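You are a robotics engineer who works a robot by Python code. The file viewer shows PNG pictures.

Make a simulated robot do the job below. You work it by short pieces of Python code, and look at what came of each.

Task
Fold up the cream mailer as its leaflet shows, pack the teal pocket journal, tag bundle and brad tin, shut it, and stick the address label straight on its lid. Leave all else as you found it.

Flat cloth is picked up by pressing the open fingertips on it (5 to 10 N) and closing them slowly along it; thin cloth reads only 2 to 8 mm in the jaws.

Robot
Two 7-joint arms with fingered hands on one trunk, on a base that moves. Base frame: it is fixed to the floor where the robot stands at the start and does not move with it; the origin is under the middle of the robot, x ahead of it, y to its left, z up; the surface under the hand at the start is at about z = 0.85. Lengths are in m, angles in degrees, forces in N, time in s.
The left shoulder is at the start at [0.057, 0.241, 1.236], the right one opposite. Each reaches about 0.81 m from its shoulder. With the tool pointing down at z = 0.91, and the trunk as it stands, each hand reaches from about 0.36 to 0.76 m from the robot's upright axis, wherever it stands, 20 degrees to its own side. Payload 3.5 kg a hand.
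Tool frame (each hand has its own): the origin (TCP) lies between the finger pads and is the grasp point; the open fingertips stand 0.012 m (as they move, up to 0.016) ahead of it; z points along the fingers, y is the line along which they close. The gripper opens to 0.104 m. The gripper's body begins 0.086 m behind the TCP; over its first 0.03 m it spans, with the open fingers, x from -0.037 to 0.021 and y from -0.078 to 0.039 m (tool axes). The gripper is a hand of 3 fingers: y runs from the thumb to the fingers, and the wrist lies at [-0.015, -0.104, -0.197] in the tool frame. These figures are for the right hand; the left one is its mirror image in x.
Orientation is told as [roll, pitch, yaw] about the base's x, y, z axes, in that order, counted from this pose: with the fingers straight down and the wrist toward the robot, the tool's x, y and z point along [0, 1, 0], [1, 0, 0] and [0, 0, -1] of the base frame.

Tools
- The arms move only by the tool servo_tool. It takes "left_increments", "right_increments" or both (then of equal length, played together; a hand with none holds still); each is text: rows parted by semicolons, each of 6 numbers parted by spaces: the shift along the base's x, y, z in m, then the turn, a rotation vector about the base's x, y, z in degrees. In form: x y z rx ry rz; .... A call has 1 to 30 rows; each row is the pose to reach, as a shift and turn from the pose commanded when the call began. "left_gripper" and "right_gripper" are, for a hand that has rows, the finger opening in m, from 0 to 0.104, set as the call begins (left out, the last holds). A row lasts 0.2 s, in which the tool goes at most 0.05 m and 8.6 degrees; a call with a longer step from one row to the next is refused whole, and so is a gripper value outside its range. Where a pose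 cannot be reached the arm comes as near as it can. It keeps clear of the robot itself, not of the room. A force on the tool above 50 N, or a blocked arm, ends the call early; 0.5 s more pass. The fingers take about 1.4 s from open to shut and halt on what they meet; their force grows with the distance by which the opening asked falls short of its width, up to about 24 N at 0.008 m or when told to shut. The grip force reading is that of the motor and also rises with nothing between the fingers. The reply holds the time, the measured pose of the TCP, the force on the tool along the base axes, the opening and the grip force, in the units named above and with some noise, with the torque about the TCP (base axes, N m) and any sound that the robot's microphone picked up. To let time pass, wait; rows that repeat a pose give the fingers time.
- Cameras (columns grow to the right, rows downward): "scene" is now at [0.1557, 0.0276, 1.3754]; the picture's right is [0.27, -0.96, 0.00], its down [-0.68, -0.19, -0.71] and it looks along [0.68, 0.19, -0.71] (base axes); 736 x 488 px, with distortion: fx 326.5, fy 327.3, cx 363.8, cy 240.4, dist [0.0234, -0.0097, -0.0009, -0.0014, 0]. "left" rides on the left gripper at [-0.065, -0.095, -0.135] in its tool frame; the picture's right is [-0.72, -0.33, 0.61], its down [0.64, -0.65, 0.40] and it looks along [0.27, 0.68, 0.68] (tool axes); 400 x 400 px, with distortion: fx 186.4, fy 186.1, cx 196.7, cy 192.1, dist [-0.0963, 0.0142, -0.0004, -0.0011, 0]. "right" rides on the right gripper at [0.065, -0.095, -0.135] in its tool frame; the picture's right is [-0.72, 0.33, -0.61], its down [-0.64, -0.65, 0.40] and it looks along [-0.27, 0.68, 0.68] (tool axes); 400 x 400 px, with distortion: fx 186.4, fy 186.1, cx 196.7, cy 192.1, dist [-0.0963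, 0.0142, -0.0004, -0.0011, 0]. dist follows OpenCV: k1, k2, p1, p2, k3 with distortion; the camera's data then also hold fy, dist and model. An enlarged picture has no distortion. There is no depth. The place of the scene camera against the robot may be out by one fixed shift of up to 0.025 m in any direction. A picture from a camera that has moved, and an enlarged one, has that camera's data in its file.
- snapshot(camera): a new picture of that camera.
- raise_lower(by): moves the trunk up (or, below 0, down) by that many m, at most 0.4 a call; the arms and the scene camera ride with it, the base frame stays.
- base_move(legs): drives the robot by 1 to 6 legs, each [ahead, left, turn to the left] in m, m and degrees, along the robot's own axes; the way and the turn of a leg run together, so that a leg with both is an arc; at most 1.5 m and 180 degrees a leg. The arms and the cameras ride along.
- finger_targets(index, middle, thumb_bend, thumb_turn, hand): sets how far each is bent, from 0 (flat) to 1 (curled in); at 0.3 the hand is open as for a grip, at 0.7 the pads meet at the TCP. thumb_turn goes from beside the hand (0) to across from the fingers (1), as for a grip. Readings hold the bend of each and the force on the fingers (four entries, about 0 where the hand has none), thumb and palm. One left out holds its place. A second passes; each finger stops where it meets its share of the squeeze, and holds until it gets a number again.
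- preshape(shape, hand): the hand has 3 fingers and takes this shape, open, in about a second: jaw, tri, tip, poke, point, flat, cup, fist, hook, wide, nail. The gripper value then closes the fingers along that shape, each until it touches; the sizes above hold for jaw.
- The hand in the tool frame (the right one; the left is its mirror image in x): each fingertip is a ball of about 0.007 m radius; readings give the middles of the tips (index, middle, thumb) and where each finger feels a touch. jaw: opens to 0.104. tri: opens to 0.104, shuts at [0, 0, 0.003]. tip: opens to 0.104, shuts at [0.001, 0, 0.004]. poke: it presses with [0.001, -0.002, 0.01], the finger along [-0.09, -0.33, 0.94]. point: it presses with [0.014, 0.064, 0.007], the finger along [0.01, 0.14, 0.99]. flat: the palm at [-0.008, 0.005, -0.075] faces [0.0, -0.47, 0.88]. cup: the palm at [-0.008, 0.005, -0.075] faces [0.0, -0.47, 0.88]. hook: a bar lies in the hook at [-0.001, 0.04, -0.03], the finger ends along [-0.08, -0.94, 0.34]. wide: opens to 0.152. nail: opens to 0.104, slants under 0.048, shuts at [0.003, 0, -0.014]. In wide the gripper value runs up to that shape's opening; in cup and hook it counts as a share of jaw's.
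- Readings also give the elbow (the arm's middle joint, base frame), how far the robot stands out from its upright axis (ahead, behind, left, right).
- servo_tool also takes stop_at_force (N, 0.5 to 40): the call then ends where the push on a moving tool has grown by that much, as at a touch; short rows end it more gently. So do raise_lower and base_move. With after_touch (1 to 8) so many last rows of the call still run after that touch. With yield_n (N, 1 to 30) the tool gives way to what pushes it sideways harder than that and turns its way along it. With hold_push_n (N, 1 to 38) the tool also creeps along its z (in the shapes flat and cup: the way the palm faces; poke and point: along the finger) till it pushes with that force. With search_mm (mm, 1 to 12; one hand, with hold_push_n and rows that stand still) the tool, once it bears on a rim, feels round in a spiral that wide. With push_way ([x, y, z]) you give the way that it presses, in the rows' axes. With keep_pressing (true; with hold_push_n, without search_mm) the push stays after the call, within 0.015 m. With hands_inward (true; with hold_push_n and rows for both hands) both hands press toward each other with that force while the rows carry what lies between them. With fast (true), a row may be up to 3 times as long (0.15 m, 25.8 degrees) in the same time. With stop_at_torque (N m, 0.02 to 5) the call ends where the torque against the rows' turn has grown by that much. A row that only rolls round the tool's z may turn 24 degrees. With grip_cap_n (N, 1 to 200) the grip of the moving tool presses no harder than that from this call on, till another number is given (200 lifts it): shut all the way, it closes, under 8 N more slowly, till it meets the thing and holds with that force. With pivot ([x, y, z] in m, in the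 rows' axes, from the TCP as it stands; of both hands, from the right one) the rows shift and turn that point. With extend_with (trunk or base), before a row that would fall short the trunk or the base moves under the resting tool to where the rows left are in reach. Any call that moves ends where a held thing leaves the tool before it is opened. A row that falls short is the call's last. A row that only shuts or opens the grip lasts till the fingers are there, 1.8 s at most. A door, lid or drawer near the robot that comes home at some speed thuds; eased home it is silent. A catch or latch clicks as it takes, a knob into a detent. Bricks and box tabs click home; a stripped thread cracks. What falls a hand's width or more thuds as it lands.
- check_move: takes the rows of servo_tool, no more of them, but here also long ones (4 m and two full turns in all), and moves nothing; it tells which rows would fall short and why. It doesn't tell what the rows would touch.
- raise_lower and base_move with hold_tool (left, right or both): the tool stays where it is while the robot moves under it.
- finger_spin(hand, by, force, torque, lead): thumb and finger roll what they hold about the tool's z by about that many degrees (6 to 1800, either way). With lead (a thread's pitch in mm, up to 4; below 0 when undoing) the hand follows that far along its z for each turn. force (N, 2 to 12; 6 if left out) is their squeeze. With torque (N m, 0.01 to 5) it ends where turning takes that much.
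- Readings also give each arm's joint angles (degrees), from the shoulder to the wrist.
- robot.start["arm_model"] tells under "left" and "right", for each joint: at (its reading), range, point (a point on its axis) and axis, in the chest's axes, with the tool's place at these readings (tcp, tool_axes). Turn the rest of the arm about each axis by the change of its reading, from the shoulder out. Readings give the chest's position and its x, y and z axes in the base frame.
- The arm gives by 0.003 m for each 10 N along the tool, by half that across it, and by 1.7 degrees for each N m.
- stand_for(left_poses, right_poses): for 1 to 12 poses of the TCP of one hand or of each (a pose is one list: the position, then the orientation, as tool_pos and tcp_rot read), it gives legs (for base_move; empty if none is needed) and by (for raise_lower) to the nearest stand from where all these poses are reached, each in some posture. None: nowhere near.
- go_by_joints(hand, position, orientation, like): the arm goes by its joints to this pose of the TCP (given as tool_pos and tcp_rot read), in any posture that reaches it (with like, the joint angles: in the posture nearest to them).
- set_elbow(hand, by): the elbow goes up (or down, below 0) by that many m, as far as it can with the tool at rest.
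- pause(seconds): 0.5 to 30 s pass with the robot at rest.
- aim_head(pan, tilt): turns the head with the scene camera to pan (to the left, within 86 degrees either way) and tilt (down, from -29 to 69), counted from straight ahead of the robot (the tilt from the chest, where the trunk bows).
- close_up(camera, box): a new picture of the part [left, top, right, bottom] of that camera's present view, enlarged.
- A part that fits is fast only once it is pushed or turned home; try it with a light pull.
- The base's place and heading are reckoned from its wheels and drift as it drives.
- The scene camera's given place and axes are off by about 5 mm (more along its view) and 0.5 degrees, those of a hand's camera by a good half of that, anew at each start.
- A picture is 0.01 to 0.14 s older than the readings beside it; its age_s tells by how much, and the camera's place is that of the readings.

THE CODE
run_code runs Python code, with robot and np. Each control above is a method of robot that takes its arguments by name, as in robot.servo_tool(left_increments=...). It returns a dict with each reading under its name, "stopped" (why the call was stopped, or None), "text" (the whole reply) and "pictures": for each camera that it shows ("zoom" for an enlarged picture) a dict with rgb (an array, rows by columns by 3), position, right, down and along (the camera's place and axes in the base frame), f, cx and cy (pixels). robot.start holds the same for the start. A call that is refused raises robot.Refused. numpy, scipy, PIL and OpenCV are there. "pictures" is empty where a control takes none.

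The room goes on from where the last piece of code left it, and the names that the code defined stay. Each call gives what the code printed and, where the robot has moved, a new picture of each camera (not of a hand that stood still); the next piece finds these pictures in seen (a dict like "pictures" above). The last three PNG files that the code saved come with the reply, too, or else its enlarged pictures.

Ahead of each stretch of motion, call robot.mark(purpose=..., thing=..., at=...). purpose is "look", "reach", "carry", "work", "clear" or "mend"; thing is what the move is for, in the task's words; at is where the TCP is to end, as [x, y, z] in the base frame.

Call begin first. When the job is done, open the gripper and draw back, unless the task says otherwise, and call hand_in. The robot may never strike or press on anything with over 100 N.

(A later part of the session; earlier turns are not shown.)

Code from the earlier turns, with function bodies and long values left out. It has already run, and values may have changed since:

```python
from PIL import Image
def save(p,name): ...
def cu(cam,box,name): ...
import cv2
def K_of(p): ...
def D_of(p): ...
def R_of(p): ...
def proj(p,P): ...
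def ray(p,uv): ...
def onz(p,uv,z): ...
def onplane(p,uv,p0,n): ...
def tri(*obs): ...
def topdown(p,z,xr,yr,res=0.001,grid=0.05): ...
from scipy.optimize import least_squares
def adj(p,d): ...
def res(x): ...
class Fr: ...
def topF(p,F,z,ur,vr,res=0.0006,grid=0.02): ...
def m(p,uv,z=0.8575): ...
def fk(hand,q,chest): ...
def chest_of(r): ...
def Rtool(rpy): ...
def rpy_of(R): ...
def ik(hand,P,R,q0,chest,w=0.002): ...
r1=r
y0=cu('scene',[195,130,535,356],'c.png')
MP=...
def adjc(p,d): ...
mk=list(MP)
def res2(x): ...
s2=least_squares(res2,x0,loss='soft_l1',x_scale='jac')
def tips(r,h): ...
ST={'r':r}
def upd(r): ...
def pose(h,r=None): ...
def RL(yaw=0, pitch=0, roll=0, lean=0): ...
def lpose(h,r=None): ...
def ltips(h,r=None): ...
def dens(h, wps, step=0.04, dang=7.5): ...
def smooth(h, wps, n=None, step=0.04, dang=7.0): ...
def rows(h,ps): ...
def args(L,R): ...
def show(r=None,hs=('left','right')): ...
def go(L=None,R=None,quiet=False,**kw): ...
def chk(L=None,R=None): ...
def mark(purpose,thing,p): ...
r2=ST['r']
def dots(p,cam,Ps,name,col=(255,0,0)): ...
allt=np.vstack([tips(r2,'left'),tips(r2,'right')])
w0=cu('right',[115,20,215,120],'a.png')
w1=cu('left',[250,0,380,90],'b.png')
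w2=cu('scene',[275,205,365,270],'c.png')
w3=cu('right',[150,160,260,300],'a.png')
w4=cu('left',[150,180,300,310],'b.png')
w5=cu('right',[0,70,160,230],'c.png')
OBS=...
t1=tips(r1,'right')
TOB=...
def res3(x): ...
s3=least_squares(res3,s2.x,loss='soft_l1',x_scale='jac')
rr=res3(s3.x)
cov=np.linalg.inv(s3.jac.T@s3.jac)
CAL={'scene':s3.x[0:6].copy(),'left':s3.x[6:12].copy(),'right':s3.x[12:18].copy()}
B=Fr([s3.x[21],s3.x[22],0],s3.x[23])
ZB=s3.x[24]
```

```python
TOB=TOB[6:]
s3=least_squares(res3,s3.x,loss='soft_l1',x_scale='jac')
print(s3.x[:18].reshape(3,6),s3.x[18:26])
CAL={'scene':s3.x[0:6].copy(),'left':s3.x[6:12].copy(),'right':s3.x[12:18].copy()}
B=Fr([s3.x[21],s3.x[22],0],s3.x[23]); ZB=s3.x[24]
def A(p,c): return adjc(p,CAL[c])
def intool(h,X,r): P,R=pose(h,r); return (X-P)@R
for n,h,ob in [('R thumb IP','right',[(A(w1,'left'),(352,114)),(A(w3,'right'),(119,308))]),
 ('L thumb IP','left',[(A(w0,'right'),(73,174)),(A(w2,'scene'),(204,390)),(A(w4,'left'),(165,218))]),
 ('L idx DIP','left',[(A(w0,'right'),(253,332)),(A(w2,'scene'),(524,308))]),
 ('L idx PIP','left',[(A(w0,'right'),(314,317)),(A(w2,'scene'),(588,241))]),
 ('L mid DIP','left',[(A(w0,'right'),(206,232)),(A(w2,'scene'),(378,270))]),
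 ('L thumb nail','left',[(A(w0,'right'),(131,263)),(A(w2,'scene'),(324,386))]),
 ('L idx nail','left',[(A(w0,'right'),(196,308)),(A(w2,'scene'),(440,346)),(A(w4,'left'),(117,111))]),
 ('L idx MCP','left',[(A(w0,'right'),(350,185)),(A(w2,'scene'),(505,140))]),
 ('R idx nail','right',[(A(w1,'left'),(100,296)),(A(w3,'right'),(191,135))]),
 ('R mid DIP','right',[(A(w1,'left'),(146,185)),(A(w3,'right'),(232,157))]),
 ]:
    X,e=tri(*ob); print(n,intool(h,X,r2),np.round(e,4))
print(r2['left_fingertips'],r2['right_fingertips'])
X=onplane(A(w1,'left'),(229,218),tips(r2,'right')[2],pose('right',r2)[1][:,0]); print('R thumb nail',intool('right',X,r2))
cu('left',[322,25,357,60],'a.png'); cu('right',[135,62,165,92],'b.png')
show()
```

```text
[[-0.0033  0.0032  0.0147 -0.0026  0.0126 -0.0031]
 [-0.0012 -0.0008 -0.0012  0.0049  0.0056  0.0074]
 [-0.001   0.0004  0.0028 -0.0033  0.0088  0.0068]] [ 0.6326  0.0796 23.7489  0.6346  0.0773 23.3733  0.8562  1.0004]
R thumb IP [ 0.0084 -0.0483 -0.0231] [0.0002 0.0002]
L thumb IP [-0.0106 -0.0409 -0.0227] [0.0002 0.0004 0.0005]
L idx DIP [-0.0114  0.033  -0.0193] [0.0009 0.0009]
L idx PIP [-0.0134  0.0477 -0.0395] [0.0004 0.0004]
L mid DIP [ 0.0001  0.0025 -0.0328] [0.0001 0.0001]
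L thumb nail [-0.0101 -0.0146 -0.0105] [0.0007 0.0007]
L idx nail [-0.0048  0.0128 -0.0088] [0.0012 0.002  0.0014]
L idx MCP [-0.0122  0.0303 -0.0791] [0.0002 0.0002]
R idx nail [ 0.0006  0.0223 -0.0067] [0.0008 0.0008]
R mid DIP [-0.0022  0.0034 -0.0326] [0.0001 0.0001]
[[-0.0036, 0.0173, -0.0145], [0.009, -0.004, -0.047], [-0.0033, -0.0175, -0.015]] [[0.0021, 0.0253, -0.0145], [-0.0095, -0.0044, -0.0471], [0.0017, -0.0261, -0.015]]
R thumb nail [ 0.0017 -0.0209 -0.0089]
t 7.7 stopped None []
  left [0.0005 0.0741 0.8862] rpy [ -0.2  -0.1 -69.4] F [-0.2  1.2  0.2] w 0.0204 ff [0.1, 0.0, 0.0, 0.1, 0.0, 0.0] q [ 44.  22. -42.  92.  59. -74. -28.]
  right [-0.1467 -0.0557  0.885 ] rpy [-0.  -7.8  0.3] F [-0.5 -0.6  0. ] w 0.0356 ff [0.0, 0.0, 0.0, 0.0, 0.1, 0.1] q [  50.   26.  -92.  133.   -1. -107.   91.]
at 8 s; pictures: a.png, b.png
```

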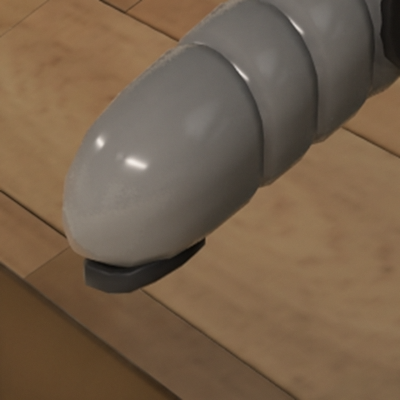

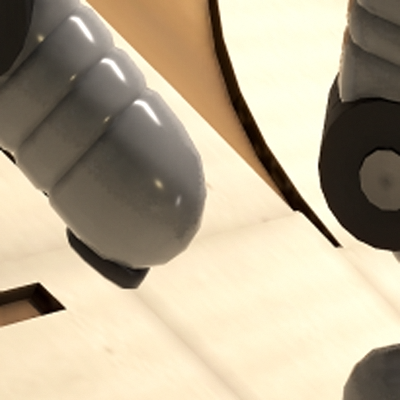

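```python
mark('work','cream mailer',[0,0.07,0.85])
r=go(L=smooth('left',[([0,0.072,0.857],RL(-70))],n=4),R=smooth('right',[([-0.138,-0.06,0.868],RL(0,1))],n=4))
p,R=lpose('left')
r=go(L=[(p,R)]*6,hold_push_n=10,keep_pressing=True)
print(ltips('left'),r['left_fingertips'])
mark('reach','cream mailer',[-0.138,-0.06,0.847])
r=upd(robot.finger_targets(index=0.85,hand='right')); show()
print(r['right_fingertips'],r['right_bend'],ltips('right'))
```

```text
t 9.0 stopped None []
  left [0.0003 0.0735 0.8575] rpy [  0.2   0.3 -70.3] F [ 0.5  0.1 -0.2] w 0.0204 ff [0.0, 0.1, 0.1, 0.0, 0.0, 0.0] q [ 42.  22. -43.  88.  58. -70. -32.]
  right [-0.1386 -0.0604  0.8687] rpy [-0.1  0.8  0.2] F [0.9 0.7 0.1] w 0.0356 ff [0.0, 0.0, 0.0, 0.0, 0.0, 0.0] q [  50.   28.  -86.  129.   10. -101.   88.]
t 10.7 stopped None []
  left [0.0011 0.0726 0.8457] rpy [  0.2  -0.3 -70.1] F [-1.5  1.2 11.8] w 0.02 ff [6.2, 0.0, 0.1, 0.0, 5.2, 0.1] q [ 41.  21. -43.  87.  58. -69. -34.]
[[ 0.0036  0.0571  0.8604]
 [ 0.0079  0.0796  0.8927]
 [-0.0081  0.088   0.8606]] [[-0.0028, 0.0155, -0.0146], [0.009, -0.004, -0.047], [-0.0033, -0.0175, -0.015]]
t 12.0 stopped None []
  left [0.001  0.0727 0.8462] rpy [  0.1  -0.3 -70.2] F [-2.5  1.1 10.4] w 0.0194 ff [7.4, 0.1, 0.0, 0.0, 3.2, 0.0] q [ 41.  21. -43.  87.  58. -69. -34.]
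  right [-0.1388 -0.0602  0.8692] rpy [0.1 0.6 0.2] F [0.2 1.1 0.4] w 0.0078 ff [0.0, 0.0, 0.1, 0.1, 0.1, 0.0] q [  50.   28.  -86.  129.   10. -101.   88.]
[[0.0063, -0.0036, -0.0177], [-0.0095, -0.0044, -0.0471], [0.0016, -0.026, -0.0144]] [0.8, 0.93, 0.47, 1.0] [[-0.1422 -0.054   0.8869]
 [-0.1427 -0.0698  0.9163]
 [-0.1647 -0.0588  0.8839]]
at 12 s; pictures: scene, right, left
```

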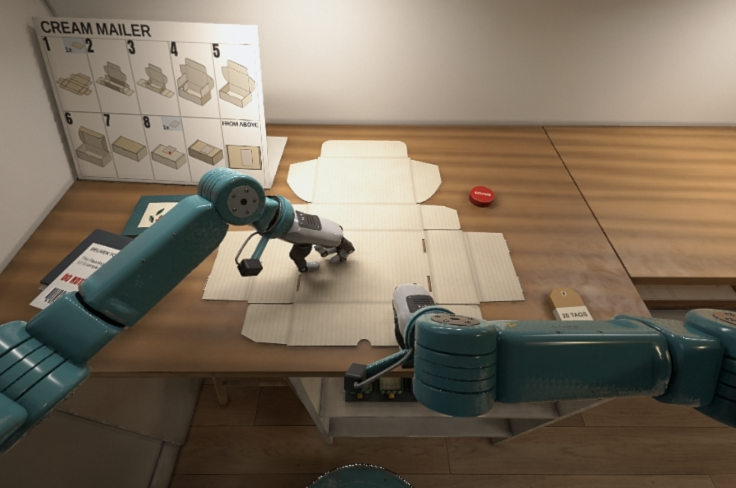

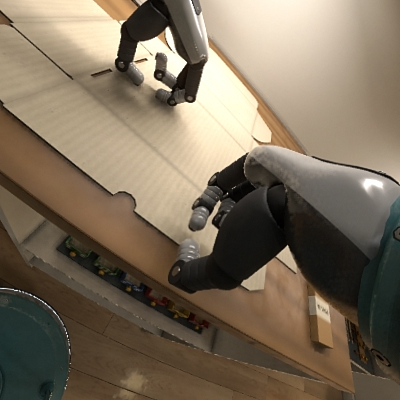

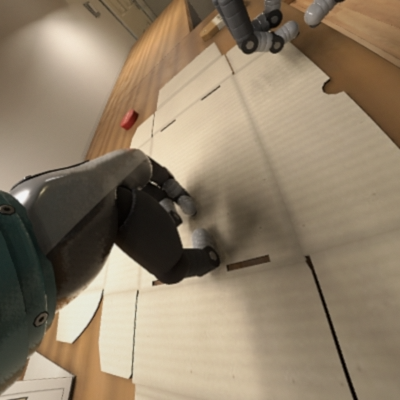

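```python
S3=dict(seen); r3=ST['r']
e0=cu('right',[150,180,240,300],'a.png')
e1=cu('left',[230,0,350,100],'b.png')
e2=cu('right',[100,175,160,235],'c.png')
```

```text
at 12 s; pictures: a.png, b.png, c.png
```

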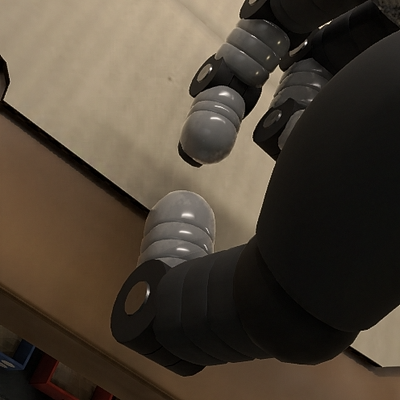

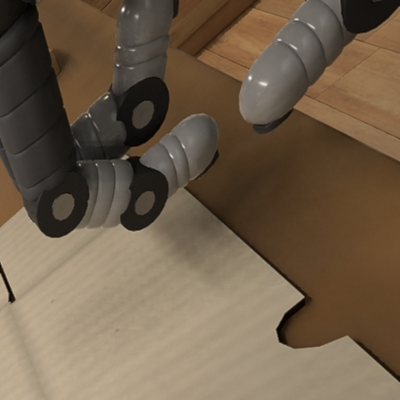

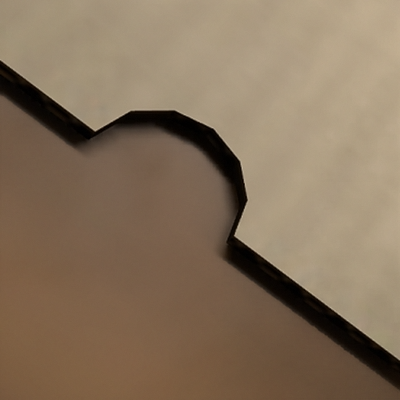

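```python
X,e=tri((A(e0,'right'),(204,72)),(A(e1,'left'),(144,201))); print('DIP',intool('right',X,r3),e)
OBS+=[(1,'right',e2,'nL',(94,132)),(1,'right',e2,'nR',(234,237)),(1,'left',e1,'nR',(305,297)),(1,'left',e1,'nL',(349,335))]
def res4(x): return np.r_[res3(x),(x[24]-0.8530)/0.0003]
s3=least_squares(res4,s3.x,loss='soft_l1',x_scale='jac')
print(s3.x[:18].reshape(3,6),s3.x[18:26]); print(np.round(res4(s3.x)[2*len(TOB)+2*len(OBS)-22:2*len(TOB)+2*len(OBS)],1))
CAL={'scene':s3.x[0:6].copy(),'left':s3.x[6:12].copy(),'right':s3.x[12:18].copy()}
B=Fr([s3.x[21],s3.x[22],0],s3.x[23]); ZB=s3.x[24]
print('notch',tri((A(e2,'right'),(234,237)),(A(e1,'left'),(305,297))),B.l(tri((A(e2,'right'),(234,237)),(A(e1,'left'),(305,297)))[0]),B.l(tri((A(e2,'right'),(94,132)),(A(e1,'left'),(349,335)))[0]))
r=upd(robot.finger_targets(index=1.0,hand='right')); show()
print(r['right_fingertips'],r['right_bend'],ltips('right'))
```

```text
DIP [ 0.0148  0.011  -0.0198] [0.00027740985398005773, 0.000277409853980149]
[[-0.0027  0.0034  0.0146 -0.0031  0.0122 -0.0037]
 [-0.001  -0.0004 -0.0003  0.0041  0.005   0.0067]
 [-0.0007  0.0001  0.0039 -0.0045  0.0083  0.0051]] [ 0.6344  0.0794 23.7912  0.6358  0.0771 23.3916  0.8537  1.0047]
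[ 0.8  0.5  0.2  0.3 -1.   0.2 -1.7 -0.1 -3.   6.7 -6.9  7.1 -0.6  0.2  0.4 -0.5  0.6 -1.  -0.2 -0.9 -0.1  0.3]
notch (array([0.501 , 0.007 , 0.8534]), [1.572600864061072e-05, 1.5726008640443678e-05]) [-0.1516 -0.0109  0.8534] [-0.1518  0.0114  0.8537]
t 13.3 stopped None []
  left [-0.0008  0.0739  0.8466] rpy [  0.1  -0.4 -70.2] F [-2.5  1.8 12. ] w 0.0196 ff [8.5, 0.1, 0.0, 0.0, 2.7, 0.0] q [ 41.  21. -43.  87.  58. -69. -34.]
  right [-0.1391 -0.0598  0.8688] rpy [0.1 0.6 0.2] F [-1.  -0.3  0.6] w 0.0153 ff [0.0, 0.1, 0.0, 0.1, 0.0, 0.0] q [  50.   28.  -86.  129.   10. -101.   88.]
[[0.004, -0.0163, -0.0431], [-0.0095, -0.0044, -0.0471], [0.0015, -0.0257, -0.0146]] [0.92, 0.93, 0.47, 1.0] [[-0.1549 -0.0559  0.9121]
 [-0.1429 -0.0694  0.9159]
 [-0.1646 -0.0584  0.8837]]
at 13 s; pictures: scene, right
```

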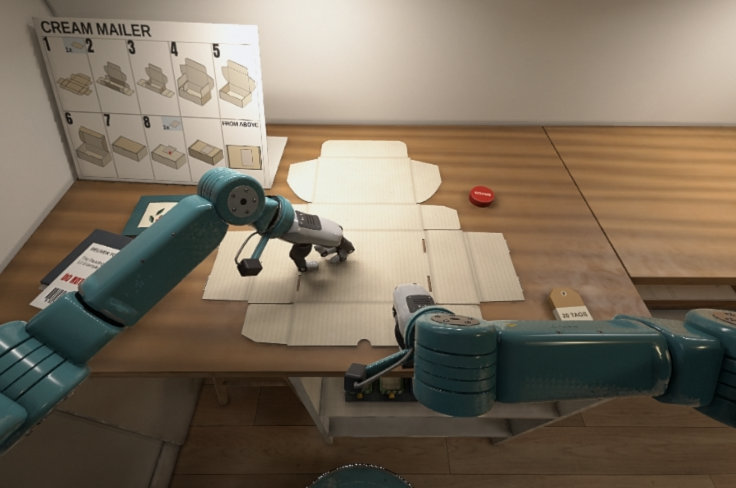

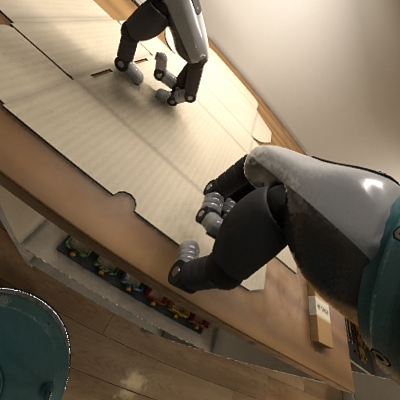

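```python
r=go(R=smooth('right',[([-0.138,-0.06,0.849],RL(0,2))],n=3))
p,R=lpose('right')
r=go(R=[(p,R)]*4,hold_push_n=3)
print(ltips('right')[2])
mark('work','cream mailer',[-0.126,-0.06,0.843])
p,R=lpose('right')
r=go(R=[(p+[0.002*i,0,0],R) for i in (1,2,3,4,5,6,6,6)],hold_push_n=3)
print(ltips('right')[2]); show()
e0=cu('right',[130,190,230,300],'a.png')
e1=cu('left',[250,0,370,110],'b.png')
```

```text
t 14.4 stopped None []
  right [-0.139  -0.0594  0.8492] rpy [-0.1  2.1 -0.2] F [ 0.6 -0.4  0.8] w 0.0306 ff [0.0, 0.0, 0.0, 0.0, 0.0, 0.0] q [ 48.  28. -86. 126.  10. -98.  88.]
t 15.6 stopped None []
  right [-0.1379 -0.0599  0.8458] rpy [-0.1  2.1 -0.2] F [-0.  -0.1 -0.5] w 0.0334 ff [0.0, 0.0, 0.0, 0.1, 0.0, 0.0] q [ 48.  28. -86. 125.   9. -98.  88.]
[-0.163  -0.0583  0.8613]
t 17.4 stopped None []
  right [-0.1289 -0.0588  0.842 ] rpy [ 0.   2.3 -0.2] F [-4.8 -1.   3.7] w 0.0336 ff [0.0, 0.1, 0.1, 0.0, 6.3, 0.0] q [ 49.  28. -85. 123.  10. -96.  87.]
[-0.1556 -0.0578  0.8586]
t 17.4 stopped None []
  left [-0.0004  0.0736  0.8469] rpy [  0.2  -0.4 -70.1] F [0.2 1.3 8.6] w 0.0204 ff [9.1, 0.1, 0.0, 0.1, 0.0, 0.0] q [ 41.  21. -43.  87.  58. -69. -34.]
  right [-0.1289 -0.0588  0.842 ] rpy [ 0.   2.3 -0.2] F [-4.8 -1.   3.7] w 0.0336 ff [0.0, 0.1, 0.1, 0.0, 6.3, 0.0] q [ 49.  28. -85. 123.  10. -96.  87.]
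at 17 s; pictures: scene, right, a.png, b.png
```

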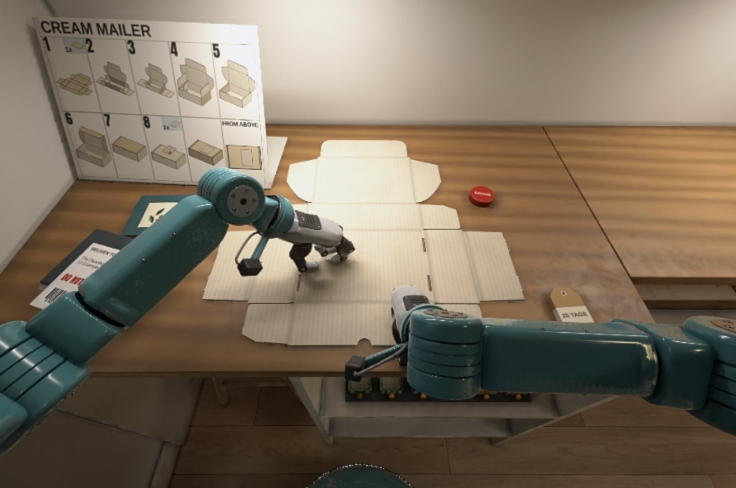

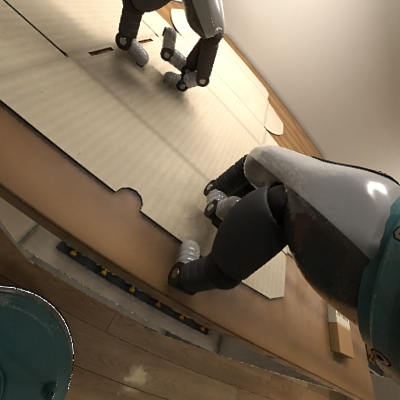

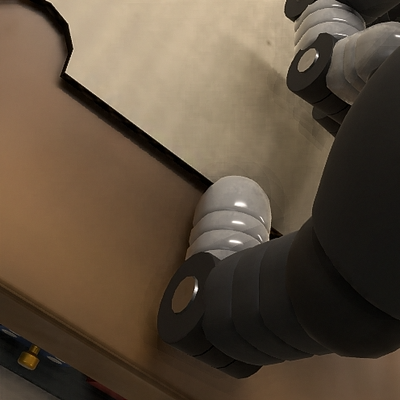

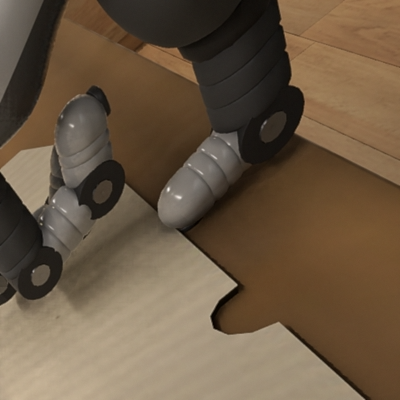

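```python
p,R=lpose('right'); pF0=p.copy(); RF0=R.copy()
def arcF(a,rad=0.0722): a=np.radians(a); return pF0+[0.0722-rad*np.cos(a),0,rad*np.sin(a)]
mark('work','cream mailer',arcF(30))
r=go(R=[(arcF(a),R) for a in (2,5,9,14,19,24,28,30,30,30)])
print(ltips('right')[2]); show()
e0=cu('right',[100,150,260,310],'a.png')
e1=cu('left',[230,0,400,150],'b.png')
```

```text
t 19.4 stopped None []
  right [-0.1157 -0.0604  0.8758] rpy [-0.   2.1 -0.4] F [ 0.2 -0.7 -0.8] w 0.0329 ff [0.0, 0.0, 0.0, 0.0, 0.1, 0.0] q [  51.   28.  -81.  126.   15. -100.   85.]
[-0.1408 -0.0596  0.8926]
t 19.4 stopped None []
  left [-0.0001  0.0728  0.8471] rpy [  0.2  -0.4 -70.1] F [ 1.5 -0.3  9.2] w 0.0205 ff [8.7, 0.1, 0.0, 0.0, 0.2, 0.0] q [ 42.  21. -43.  87.  58. -69. -34.]
  right [-0.1157 -0.0604  0.8758] rpy [-0.   2.1 -0.4] F [ 0.2 -0.7 -0.8] w 0.0329 ff [0.0, 0.0, 0.0, 0.0, 0.1, 0.0] q [  51.   28.  -81.  126.   15. -100.   85.]
at 19 s; pictures: scene, right, a.png, b.png
```

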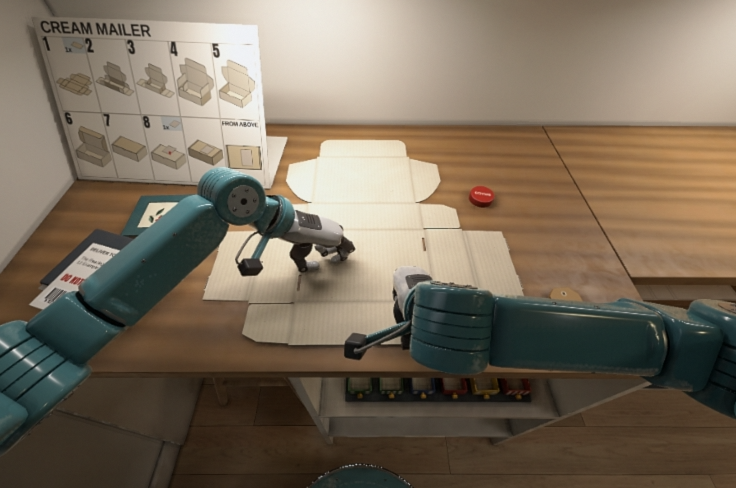

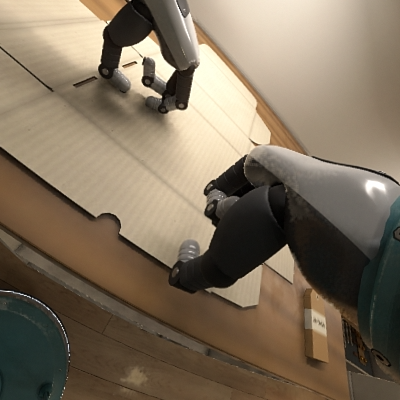

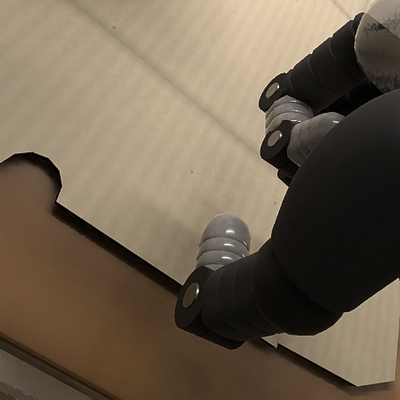

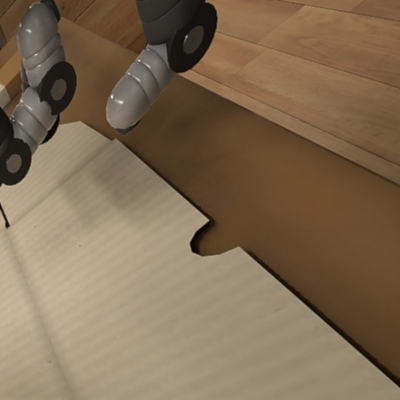

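```python
def t2(*ob): 
    X,e=tri(*[(A(p,c),uv) for p,c,uv in ob]); return B.l(X),np.round(e,4)
print(t2((e0,'right',(57,201)),(e1,'left',(209,220))), t2((e0,'right',(275,343)),(e1,'left',(117,138))))
f0=cu('right',[80,195,140,255],'a.png'); f1=cu('left',[300,60,360,120],'b.png')
f2=cu('scene',[235,290,385,360],'c.png')
for k in ('nL','nR','fL','eL1','eL2','LSf'):
    P=B.w([*MP[k],ZB]); print(k,proj(A(f0,'right'),P)[0],proj(A(f1,'left'),P)[0],proj(A(f2,'scene'),P)[0])
```

```text
(array([-0.1476, -0.0138,  0.8538]), array([0., 0.])) (array([-0.1466, -0.1201,  0.8543]), array([0.0009, 0.0009]))
nL [ 85.323  152.5274] [297.6961 201.9389] [598.2263 339.6694]
nR [233.9238 251.944 ] [214.1228 129.698 ] [668.3457 340.042 ]
fL [-864.0736 -482.6362] [1113.9315  907.4945] [258.0349 337.8618]
eL1 [-1399.5938  -918.4222] [2004.8334 1880.8524] [103.1234 319.5379]
eL2 [-1524.9647 -1165.9259] [2330.4963 2728.1465] [ 34.7685 282.4399]
LSf [   6.8487 -736.6234] [-269.3183 1153.3856] [312.3569  35.4669]
at 19 s; pictures: a.png, b.png, c.png
```

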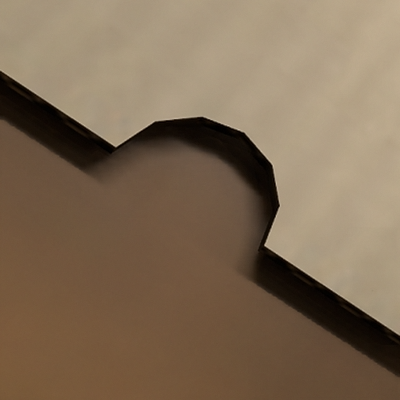

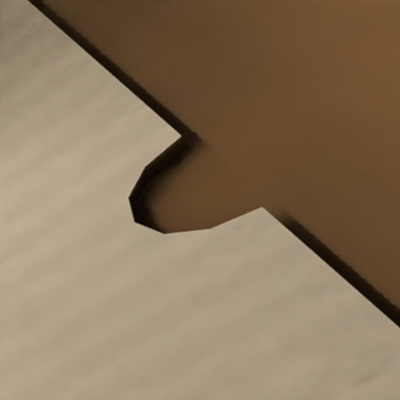

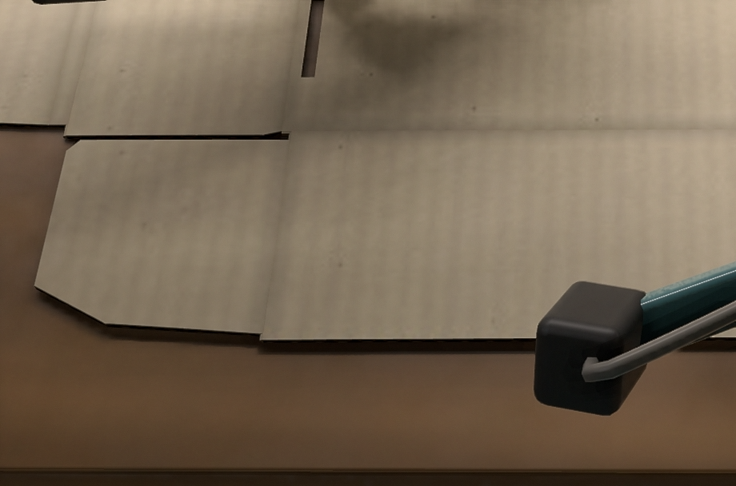

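```python
print(t2((f0,'right',(116,149)),(f1,'left',(262,207))), t2((f0,'right',(264,246)),(f1,'left',(181,135))))
g0=cu('right',[60,60,130,110],'a.png'); g1=cu('left',[190,70,280,290],'b.png'); g2=cu('scene',[195,135,535,360],'c.png')
for k in ('LSf','LSb','RSf','RSb'):
    P=B.w([*MP[k],ZB]); print(k,proj(A(g0,'right'),P)[0],proj(A(g1,'left'),P)[0],proj(A(g2,'scene'),P)[0])
```

```text
(array([-0.1479,  0.0085,  0.8536]), array([0.0002, 0.0002])) (array([-0.1477, -0.0137,  0.8538]), array([0.0002, 0.0002]))
LSf [144.811  187.1627] [225.1897 348.426 ] [223.8689 318.9303]
LSb [382.744  106.7027] [ 76.2586 380.6548] [235.5043 236.7101]
RSf [889.0689 855.1822] [157.619   47.0207] [506.5562 320.8919]
RSb [943.7188 672.1962] [ 82.7163 106.5333] [495.0383 238.7712]
at 19 s; pictures: a.png, b.png, c.png
```

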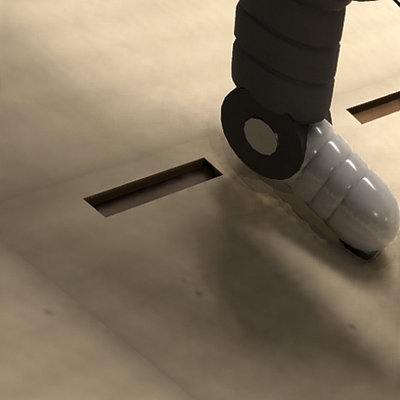

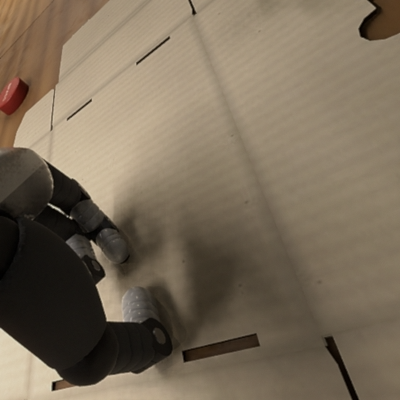

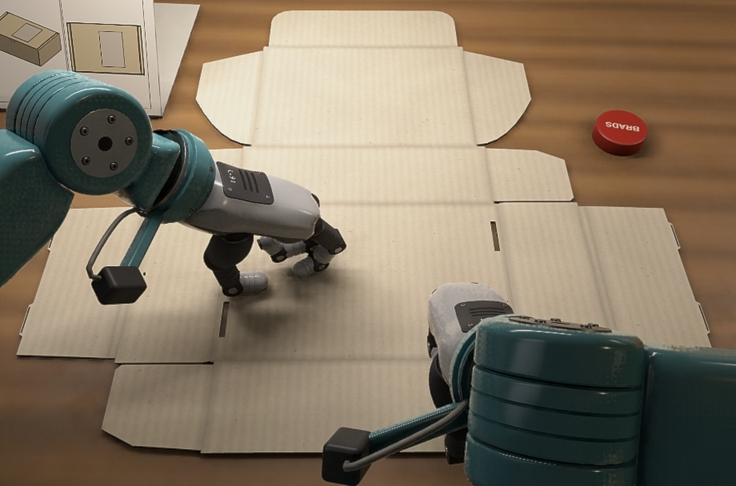

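```python
def fitB(obs,B0):
    def f(x):
        F=Fr([x[0],x[1],0],x[2]); return np.concatenate([proj(A(p,c),F.w(np.array(P)))[0]-uv for p,c,P,uv in obs])
    s=least_squares(f,[B0.o[0],B0.o[1],B0.a],loss='soft_l1'); print('fit',s.x,np.round(s.fun,1)); return Fr([s.x[0],s.x[1],0],s.x[2])
M3=lambda k:[*MP[k],0.853]
B0=B
B=fitB([(g0,'right',M3('LSf'),(153.5,187)),(g1,'left',M3('LSf'),(221,348)),(g1,'left',M3('RSf'),(152.5,51)),(g1,'left',M3('RSb'),(79,110)),(g2,'scene',M3('RSb'),(495,235.5)),(g2,'scene',M3('LSf'),(224,319.5)),(g2,'scene',M3('Lif'),(17,355)),(g2,'scene',M3('Rib'),(663,208)),(g2,'scene',M3('fL'),(201,451)),(g2,'scene',M3('Ld1'),(203,63)),(g2,'scene',M3('Rd1'),(522,61)),(f0,'right',M3('nR'),(264,246))],B0)
show()
r=ST['r']; c=tips(r,'right')[2]; uv=proj(A(seen['left'] if 'left' in seen else S3['left'],'left'),c)[0]; print(uv)
n0=cu('left',[272,22,312,62],'c.png')
P,R=pose('right')
def sideview(p,cam,c,R,xoff,half=0.02,res=0.00005):
    a=np.arange(-half,half,res); Y,Z=np.meshgrid(a,a)
    pts=c+np.outer(Y.ravel(),R[:,1])+np.outer(Z.ravel(),R[:,2])+xoff*R[:,0]
    uv=proj(A(p,cam),pts).astype('float32')
    im=cv2.remap(np.asarray(p['rgb']).astype('uint8'),uv[:,0].reshape(Y.shape),uv[:,1].reshape(Y.shape),cv2.INTER_CUBIC)
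    im=np.clip(im*1.8,0,255).astype('uint8')
    n=len(a)
    for k in np.arange(-0.015,0.0151,0.005):
        i=int((k+half)/res); cv2.line(im,(i,0),(i,n),(0,255,255),1); cv2.line(im,(0,i),(n,i),(0,255,255),1)
    return im
Image.fromarray(sideview(n0,'left',c,R,0.0)).save('a.png')
print((c-n0['position'])@R)
```

```text
fit [ 0.6386  0.0779 24.1892] [ 0.2  5.3  1.2 -1.4  0.8 -0.3  0.8 -0.1 -0.8 -0.3  1.5 -1.6  1.9 -0.2 -3.2 -1.2  2.9 -0.1 -0.6  0.2 -0.8  2.6 -0.9 -1.1]
t 19.4 stopped None []
  left [-0.002   0.0733  0.8471] rpy [  0.2  -0.4 -70.9] F [ 1.5 -0.3  9.2] w 0.0205 ff [8.7, 0.1, 0.0, 0.0, 0.2, 0.0] q [ 42.  21. -43.  87.  58. -69. -34.]
  right [-0.1194 -0.0582  0.8758] rpy [-0.   2.1 -1.2] F [ 0.2 -0.8 -0.8] w 0.0329 ff [0.0, 0.0, 0.0, 0.0, 0.1, 0.0] q [  51.   28.  -81.  126.   15. -100.   85.]
[286.5096  23.7488]
[-0.2009 -0.0439  0.0892]
at 19 s; pictures: c.png, a.png
```

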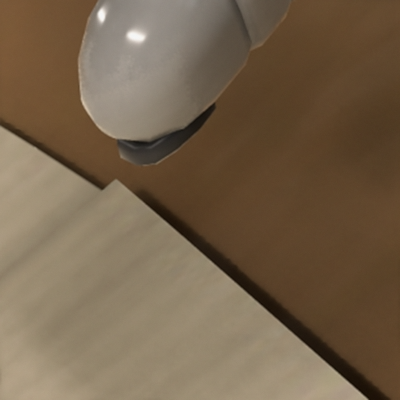

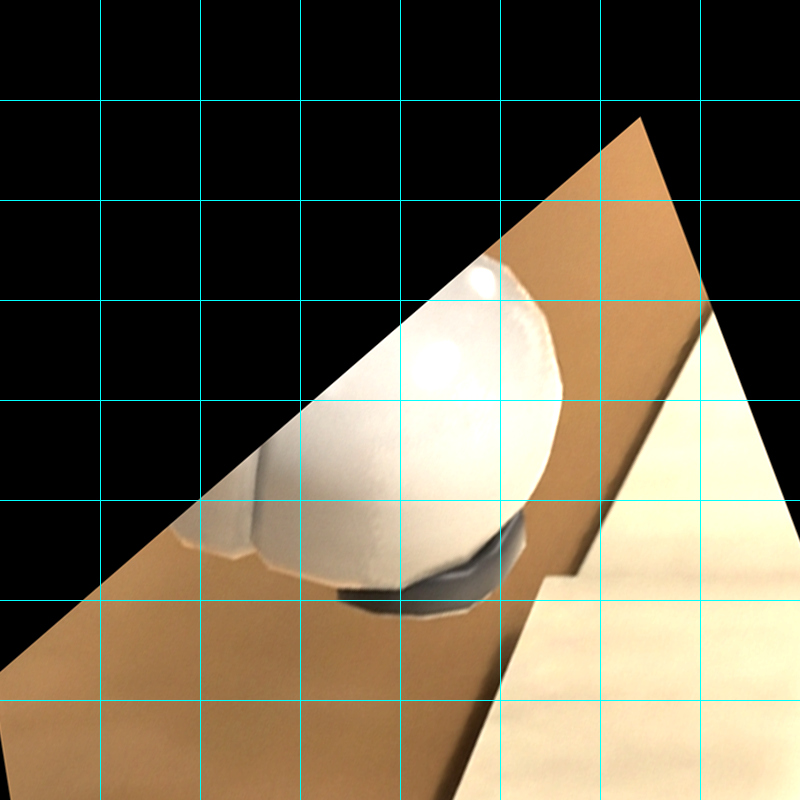

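```python
q=cu('right',[130,190,230,300],'c.png')
P,R=pose('right'); Pn=B0.w([-0.1289,-0.0588,0.842]); Rn=B0.R@Rtool([0,2.3,-0.2])
def moved(p,P,R,Pn,Rn):
    q=dict(p); M=Rn@R.T; q['position']=Pn+M@(np.array(p['position'])-P)
    for k in ('right','down','along'): q[k]=M@np.array(p[k])
    return q
qq=A(moved(q,P,R,Pn,Rn),'right')
for uv in [(63,73),(140,130),(210,182),(281,233)]:
    print([B0.l(onz(qq,uv,z))[:2] for z in (0.8527,0.8537)])
print(proj(qq,B0.w([-0.1556,-0.0578,0.8586])))
import os; os.remove('c.png')
```

```text
[array([-0.15  , -0.0113]), array([-0.1505, -0.0112])]
[array([-0.1498, -0.0323]), array([-0.1503, -0.032 ])]
[array([-0.1496, -0.053 ]), array([-0.1501, -0.0526])]
[array([-0.1491, -0.0757]), array([-0.1496, -0.0751])]
[[230.2946 212.4263]]
at 19 s; pictures: 076_zoom.png
```

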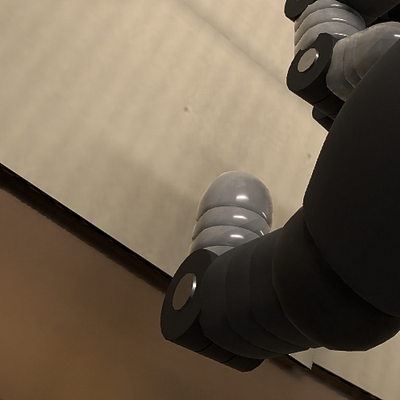

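```python
def at(h,k,c,R):
    # TCP position that puts fingertip k's middle at c with orientation R (box frame)
    return np.array(c,float)-R@np.array(ST['r'][h+'_fingertips'][k])
ZT=0.8505
Rr=RL(0,-8)
pa=at('right',2,[-0.162,-0.04,ZT+0.011],Rr); print(pa)
path=smooth('right',[(pa+[-0.002,0,0.02],Rr),(pa,Rr)],n=6)
chk(R=path)
mark('mend','cream mailer',pa)
p,R=lpose('left')
go(L=[(p,R)]*4,hold_push_n=18,keep_pressing=True); print(ltips('left'))
go(R=path); print(ltips('right')[2])
p,R=lpose('right')
r=go(R=[(p+[0,0,-0.002*i],R) for i in (1,2,3,4)],stop_at_force=1.5); print(ltips('right')[2])
```

```text
[-0.1343 -0.0406  0.8493]
every row is in reach
right fingertips at the last pose, as now bent (base frame): [[0.517, -0.014, 0.907], [0.526, -0.026, 0.896], [0.506, -0.024, 0.862]]
t 20.7 stopped None []
  left [-0.0016  0.0734  0.8464] rpy [  0.3  -0.6 -70.9] F [ 0.1 -0.1 18.6] w 0.0205 ff [14.0, 0.0, 0.0, 0.0, 4.1, 0.0] q [ 41.  21. -43.  86.  58. -68. -34.]
[[ 0.0018  0.0561  0.861 ]
 [ 0.0052  0.0805  0.8934]
 [-0.0096  0.0906  0.8605]]
t 22.4 stopped None []
  right [-0.1348 -0.0397  0.8505] rpy [-0.2 -7.8  0.3] F [-1.   0.8 -0.6] w 0.0329 ff [0.0, 0.0, 0.1, 0.0, 0.0, 0.1] q [ 48.  25. -92. 125.  -4. -99.  90.]
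[-0.1625 -0.0392  0.8628]
t 23.7 stopped stopped in row 4 (right hand): the force on the tool changed by as much as was asked; the commanded pose now lies on the row's line, as far along as the tool got []
  right [-0.1343 -0.0394  0.846 ] rpy [-0.1 -7.7  0.4] F [-0.4  0.1 -0.3] w 0.0331 ff [0.0, 0.0, 0.1, 0.1, 0.1, 0.0] q [ 47.  25. -92. 124.  -4. -99.  90.]
[-0.1619 -0.039   0.8583]
at 24 s; pictures: scene, right
```

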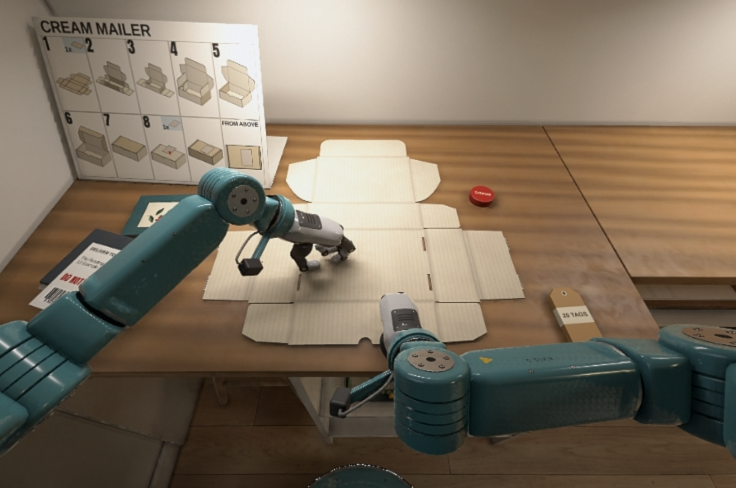

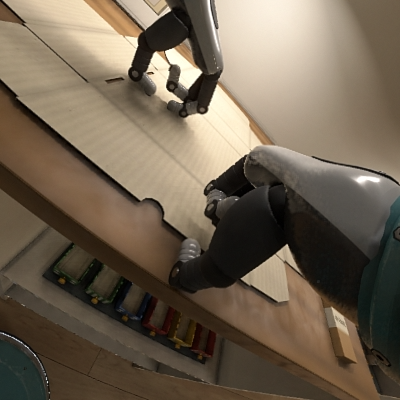

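```python
mark('work','cream mailer',[-0.128,-0.04,0.858])
p,R=lpose('right')
r=go(R=[(p+[x,0,-0.0007],R) for x in (0.002,0.004,0.0055,0.0065,0.0065,0.0065)]); print(ltips('right')[2])
n0=cu('left',[290,10,370,90],'a.png')
p,R=lpose('right'); pF0=p.copy()
way=[float(x) for x in B.R@np.array([1,0,0])]
r=go(R=[(arcF(a),R) for a in (0,1,2,3.5,5,7,9,10,10,10)],hold_push_n=4,push_way=way); print(ltips('right')[2])
n1=cu('left',[280,0,380,100],'b.png'); n2=cu('right',[110,170,230,290],'c.png')
```

```text
t 25.0 stopped None []
  right [-0.1298 -0.0392  0.846 ] rpy [-0.1 -7.5  0.4] F [-2.9 -0.6  1.8] w 0.0336 ff [0.1, 0.0, 0.1, 0.1, 4.4, 0.0] q [ 48.  25. -91. 124.  -3. -98.  90.]
[-0.1584 -0.0379  0.8569]
t 27.4 stopped None []
  right [-0.1249 -0.0385  0.8574] rpy [-0.2 -7.8  0.4] F [ 1.4  0.6 -0.2] w 0.033 ff [0.0, 0.0, 0.0, 0.1, 0.0, 0.0] q [ 49.  25. -90. 124.  -2. -99.  89.]
[-0.1525 -0.0378  0.869 ]
at 27 s; pictures: scene, right, a.png, b.png, c.png
```

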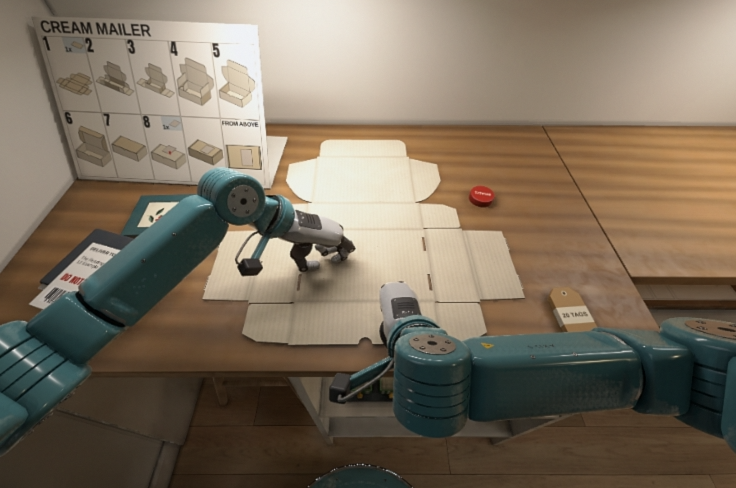

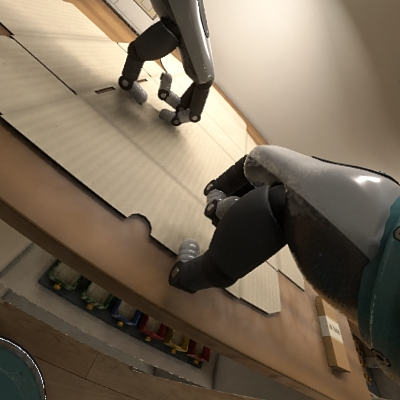

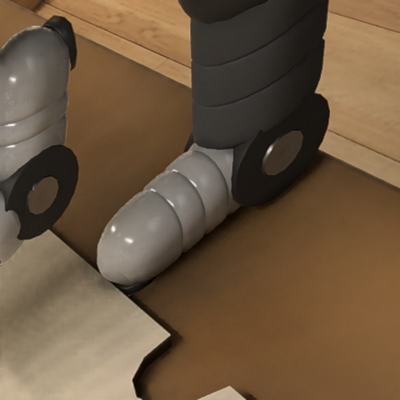

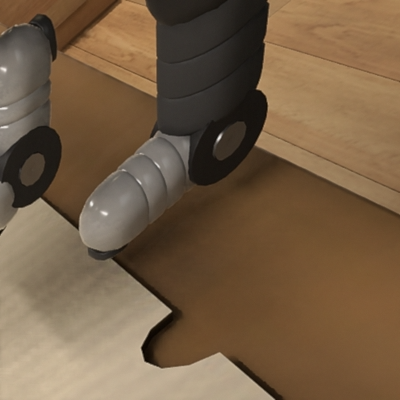

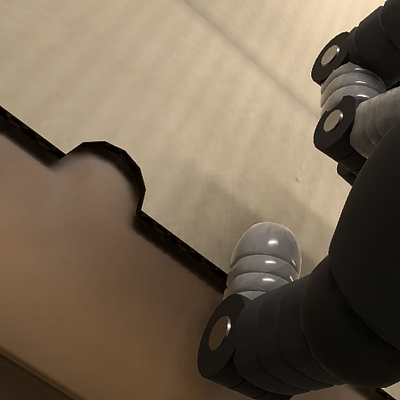

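```python
mark('mend','cream mailer',[0.02,0.05,0.864])
go(L=smooth('left',[([0.02,0.05,0.878],RL(-70))],n=3),left_gripper=0.06)
upd(robot.preshape(shape='jaw',hand='left'))
r=go(L=smooth('left',[([0.02,0.05,0.866],RL(-70))],n=4),left_gripper=0.07)
print(ltips('left'))
p,R=lpose('left')
go(L=[(p,R)]*7,hold_push_n=8,keep_pressing=True); print(ltips('left'))
g2=cu('scene',[195,135,535,385],'c.png')
sc=A(g2,'scene')
print({k:v for k,v in g2.items() if k!='rgb'})
g3=cu('left',[120,130,260,290],'a.png')
```

```text
t 28.5 stopped None []
  left [0.0177 0.051  0.8672] rpy [  0.3   0.7 -70.1] F [-0.4 -1.1  0.3] w 0.0599 ff [0.0, 0.1, 0.0, 0.0, 0.1, 0.1] q [ 47.  17. -44.  82.  57. -71. -31.]
t 30.7 stopped None []
  left [0.0219 0.0498 0.8661] rpy [  0.1   0.4 -70.1] F [-0.6  0.6  0. ] w 0.0632 ff [0.0, 0.0, 0.1, 0.0, 0.0, 0.1] q [ 47.  16. -44.  81.  57. -71. -32.]
[[0.0295 0.0116 0.862 ]
 [0.0459 0.016  0.8621]
 [0.0091 0.0845 0.8637]]
t 32.6 stopped None []
  left [0.0218 0.048  0.8644] rpy [ -0.2  -0.2 -70.2] F [-1.1 -0.2 10. ] w 0.0724 ff [0.1, 5.0, 0.1, 0.1, 4.6, 0.1] q [ 47.  16. -44.  81.  58. -70. -33.]
[[0.0302 0.0074 0.8603]
 [0.0461 0.0138 0.8613]
 [0.0065 0.0893 0.8605]]
{'position': array([ 0.3219, -0.0548,  1.3631]), 'right': array([ 0.4022, -0.9156, -0.0001]), 'down': array([-0.7204, -0.3164, -0.6171]), 'along': array([ 0.565 ,  0.2483, -0.7869]), 'f': 638.9, 'cx': 364.9, 'cy': 204.9, 'age_s': 0.037}
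at 33 s; pictures: scene, left, c.png, a.png
```

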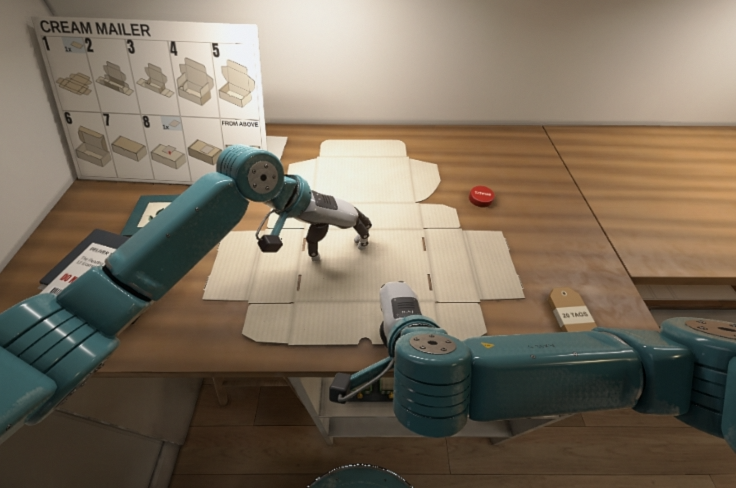

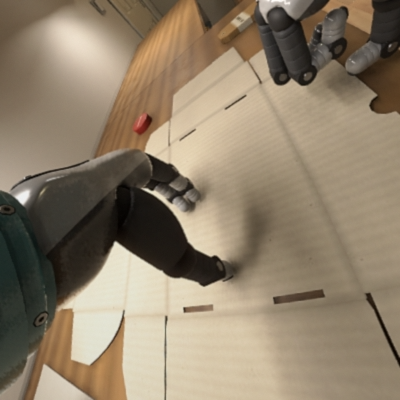

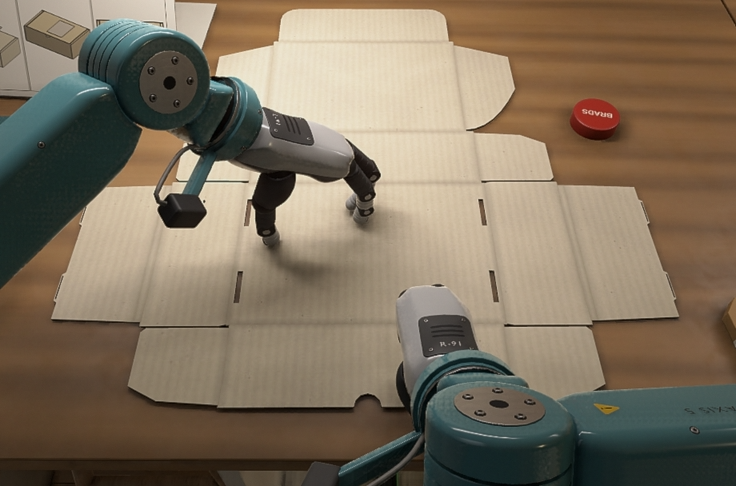

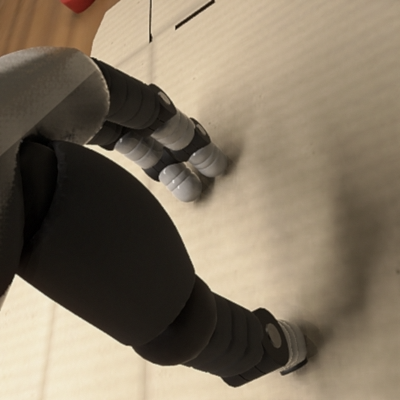

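```python
B=fitB([(g2,'scene',M3(k),uv) for k,uv in {'Lif':(52,319),'Lib':(87,187),'Rif':(678,316),'Rib':(634,187),'LSf':(238.5,286.5),'RSf':(493.5,285.5),'RSb':(482,212),'fL':(217,406),'nL':(354,406),'eL2':(128,386),'Rd1':(508,57)}.items()],B)
ed=[B.l(onz(sc,uv,ZT)) for uv in [(10,458),(330,459)]]; print(ed)
d=float(np.mean([e[0] for e in ed]))+0.055; print(d)
mark('carry','cream mailer',np.array([0.02+d,0.05,0.864]))
Pl0=pose('left')[0]
r=upd(robot.base_move(legs=[[d,0,0]])); show(); print(r['robot x, y, heading'],pose('left')[0]-Pl0)
g2=cu('scene',[195,135,535,385],'c.png')
```

```text
fit [ 0.6376  0.078  23.9907] [ 0.4  0.1  8.2  0.1 -1.9  1.3 -2.6  0.2  0.3 -0.1 -0.7  0.4 -0.4  0.4  1.7  0.4 -0.2 -0.3  1.6 -0.7 -1.4  0.6]
[array([-0.1884,  0.2694,  0.8505]), array([-0.1906,  0.0289,  0.8505])]
-0.13446576782378022
t 34.1 stopped None []
  left [-0.1137  0.0471  0.8637] rpy [ -0.3  -0.1 -70. ] F [-0.1 -0.3  8. ] w 0.065 ff [2.7, 1.1, 0.1, 0.0, 4.4, 0.0] q [ 47.  16. -44.  81.  58. -70. -32.]
  right [-0.2593 -0.0404  0.8581] rpy [-0.1 -7.7  0.5] F [ 0.4 -0.2  0.2] w 0.033 ff [0.0, 0.0, 0.0, 0.0, 0.1, 0.0] q [ 49.  25. -90. 125.  -2. -99.  89.]
[0.0618, -0.1692, 23.9] [-0.1243 -0.0558 -0.0007]
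at 34 s; pictures: scene, right, left, c.png
```

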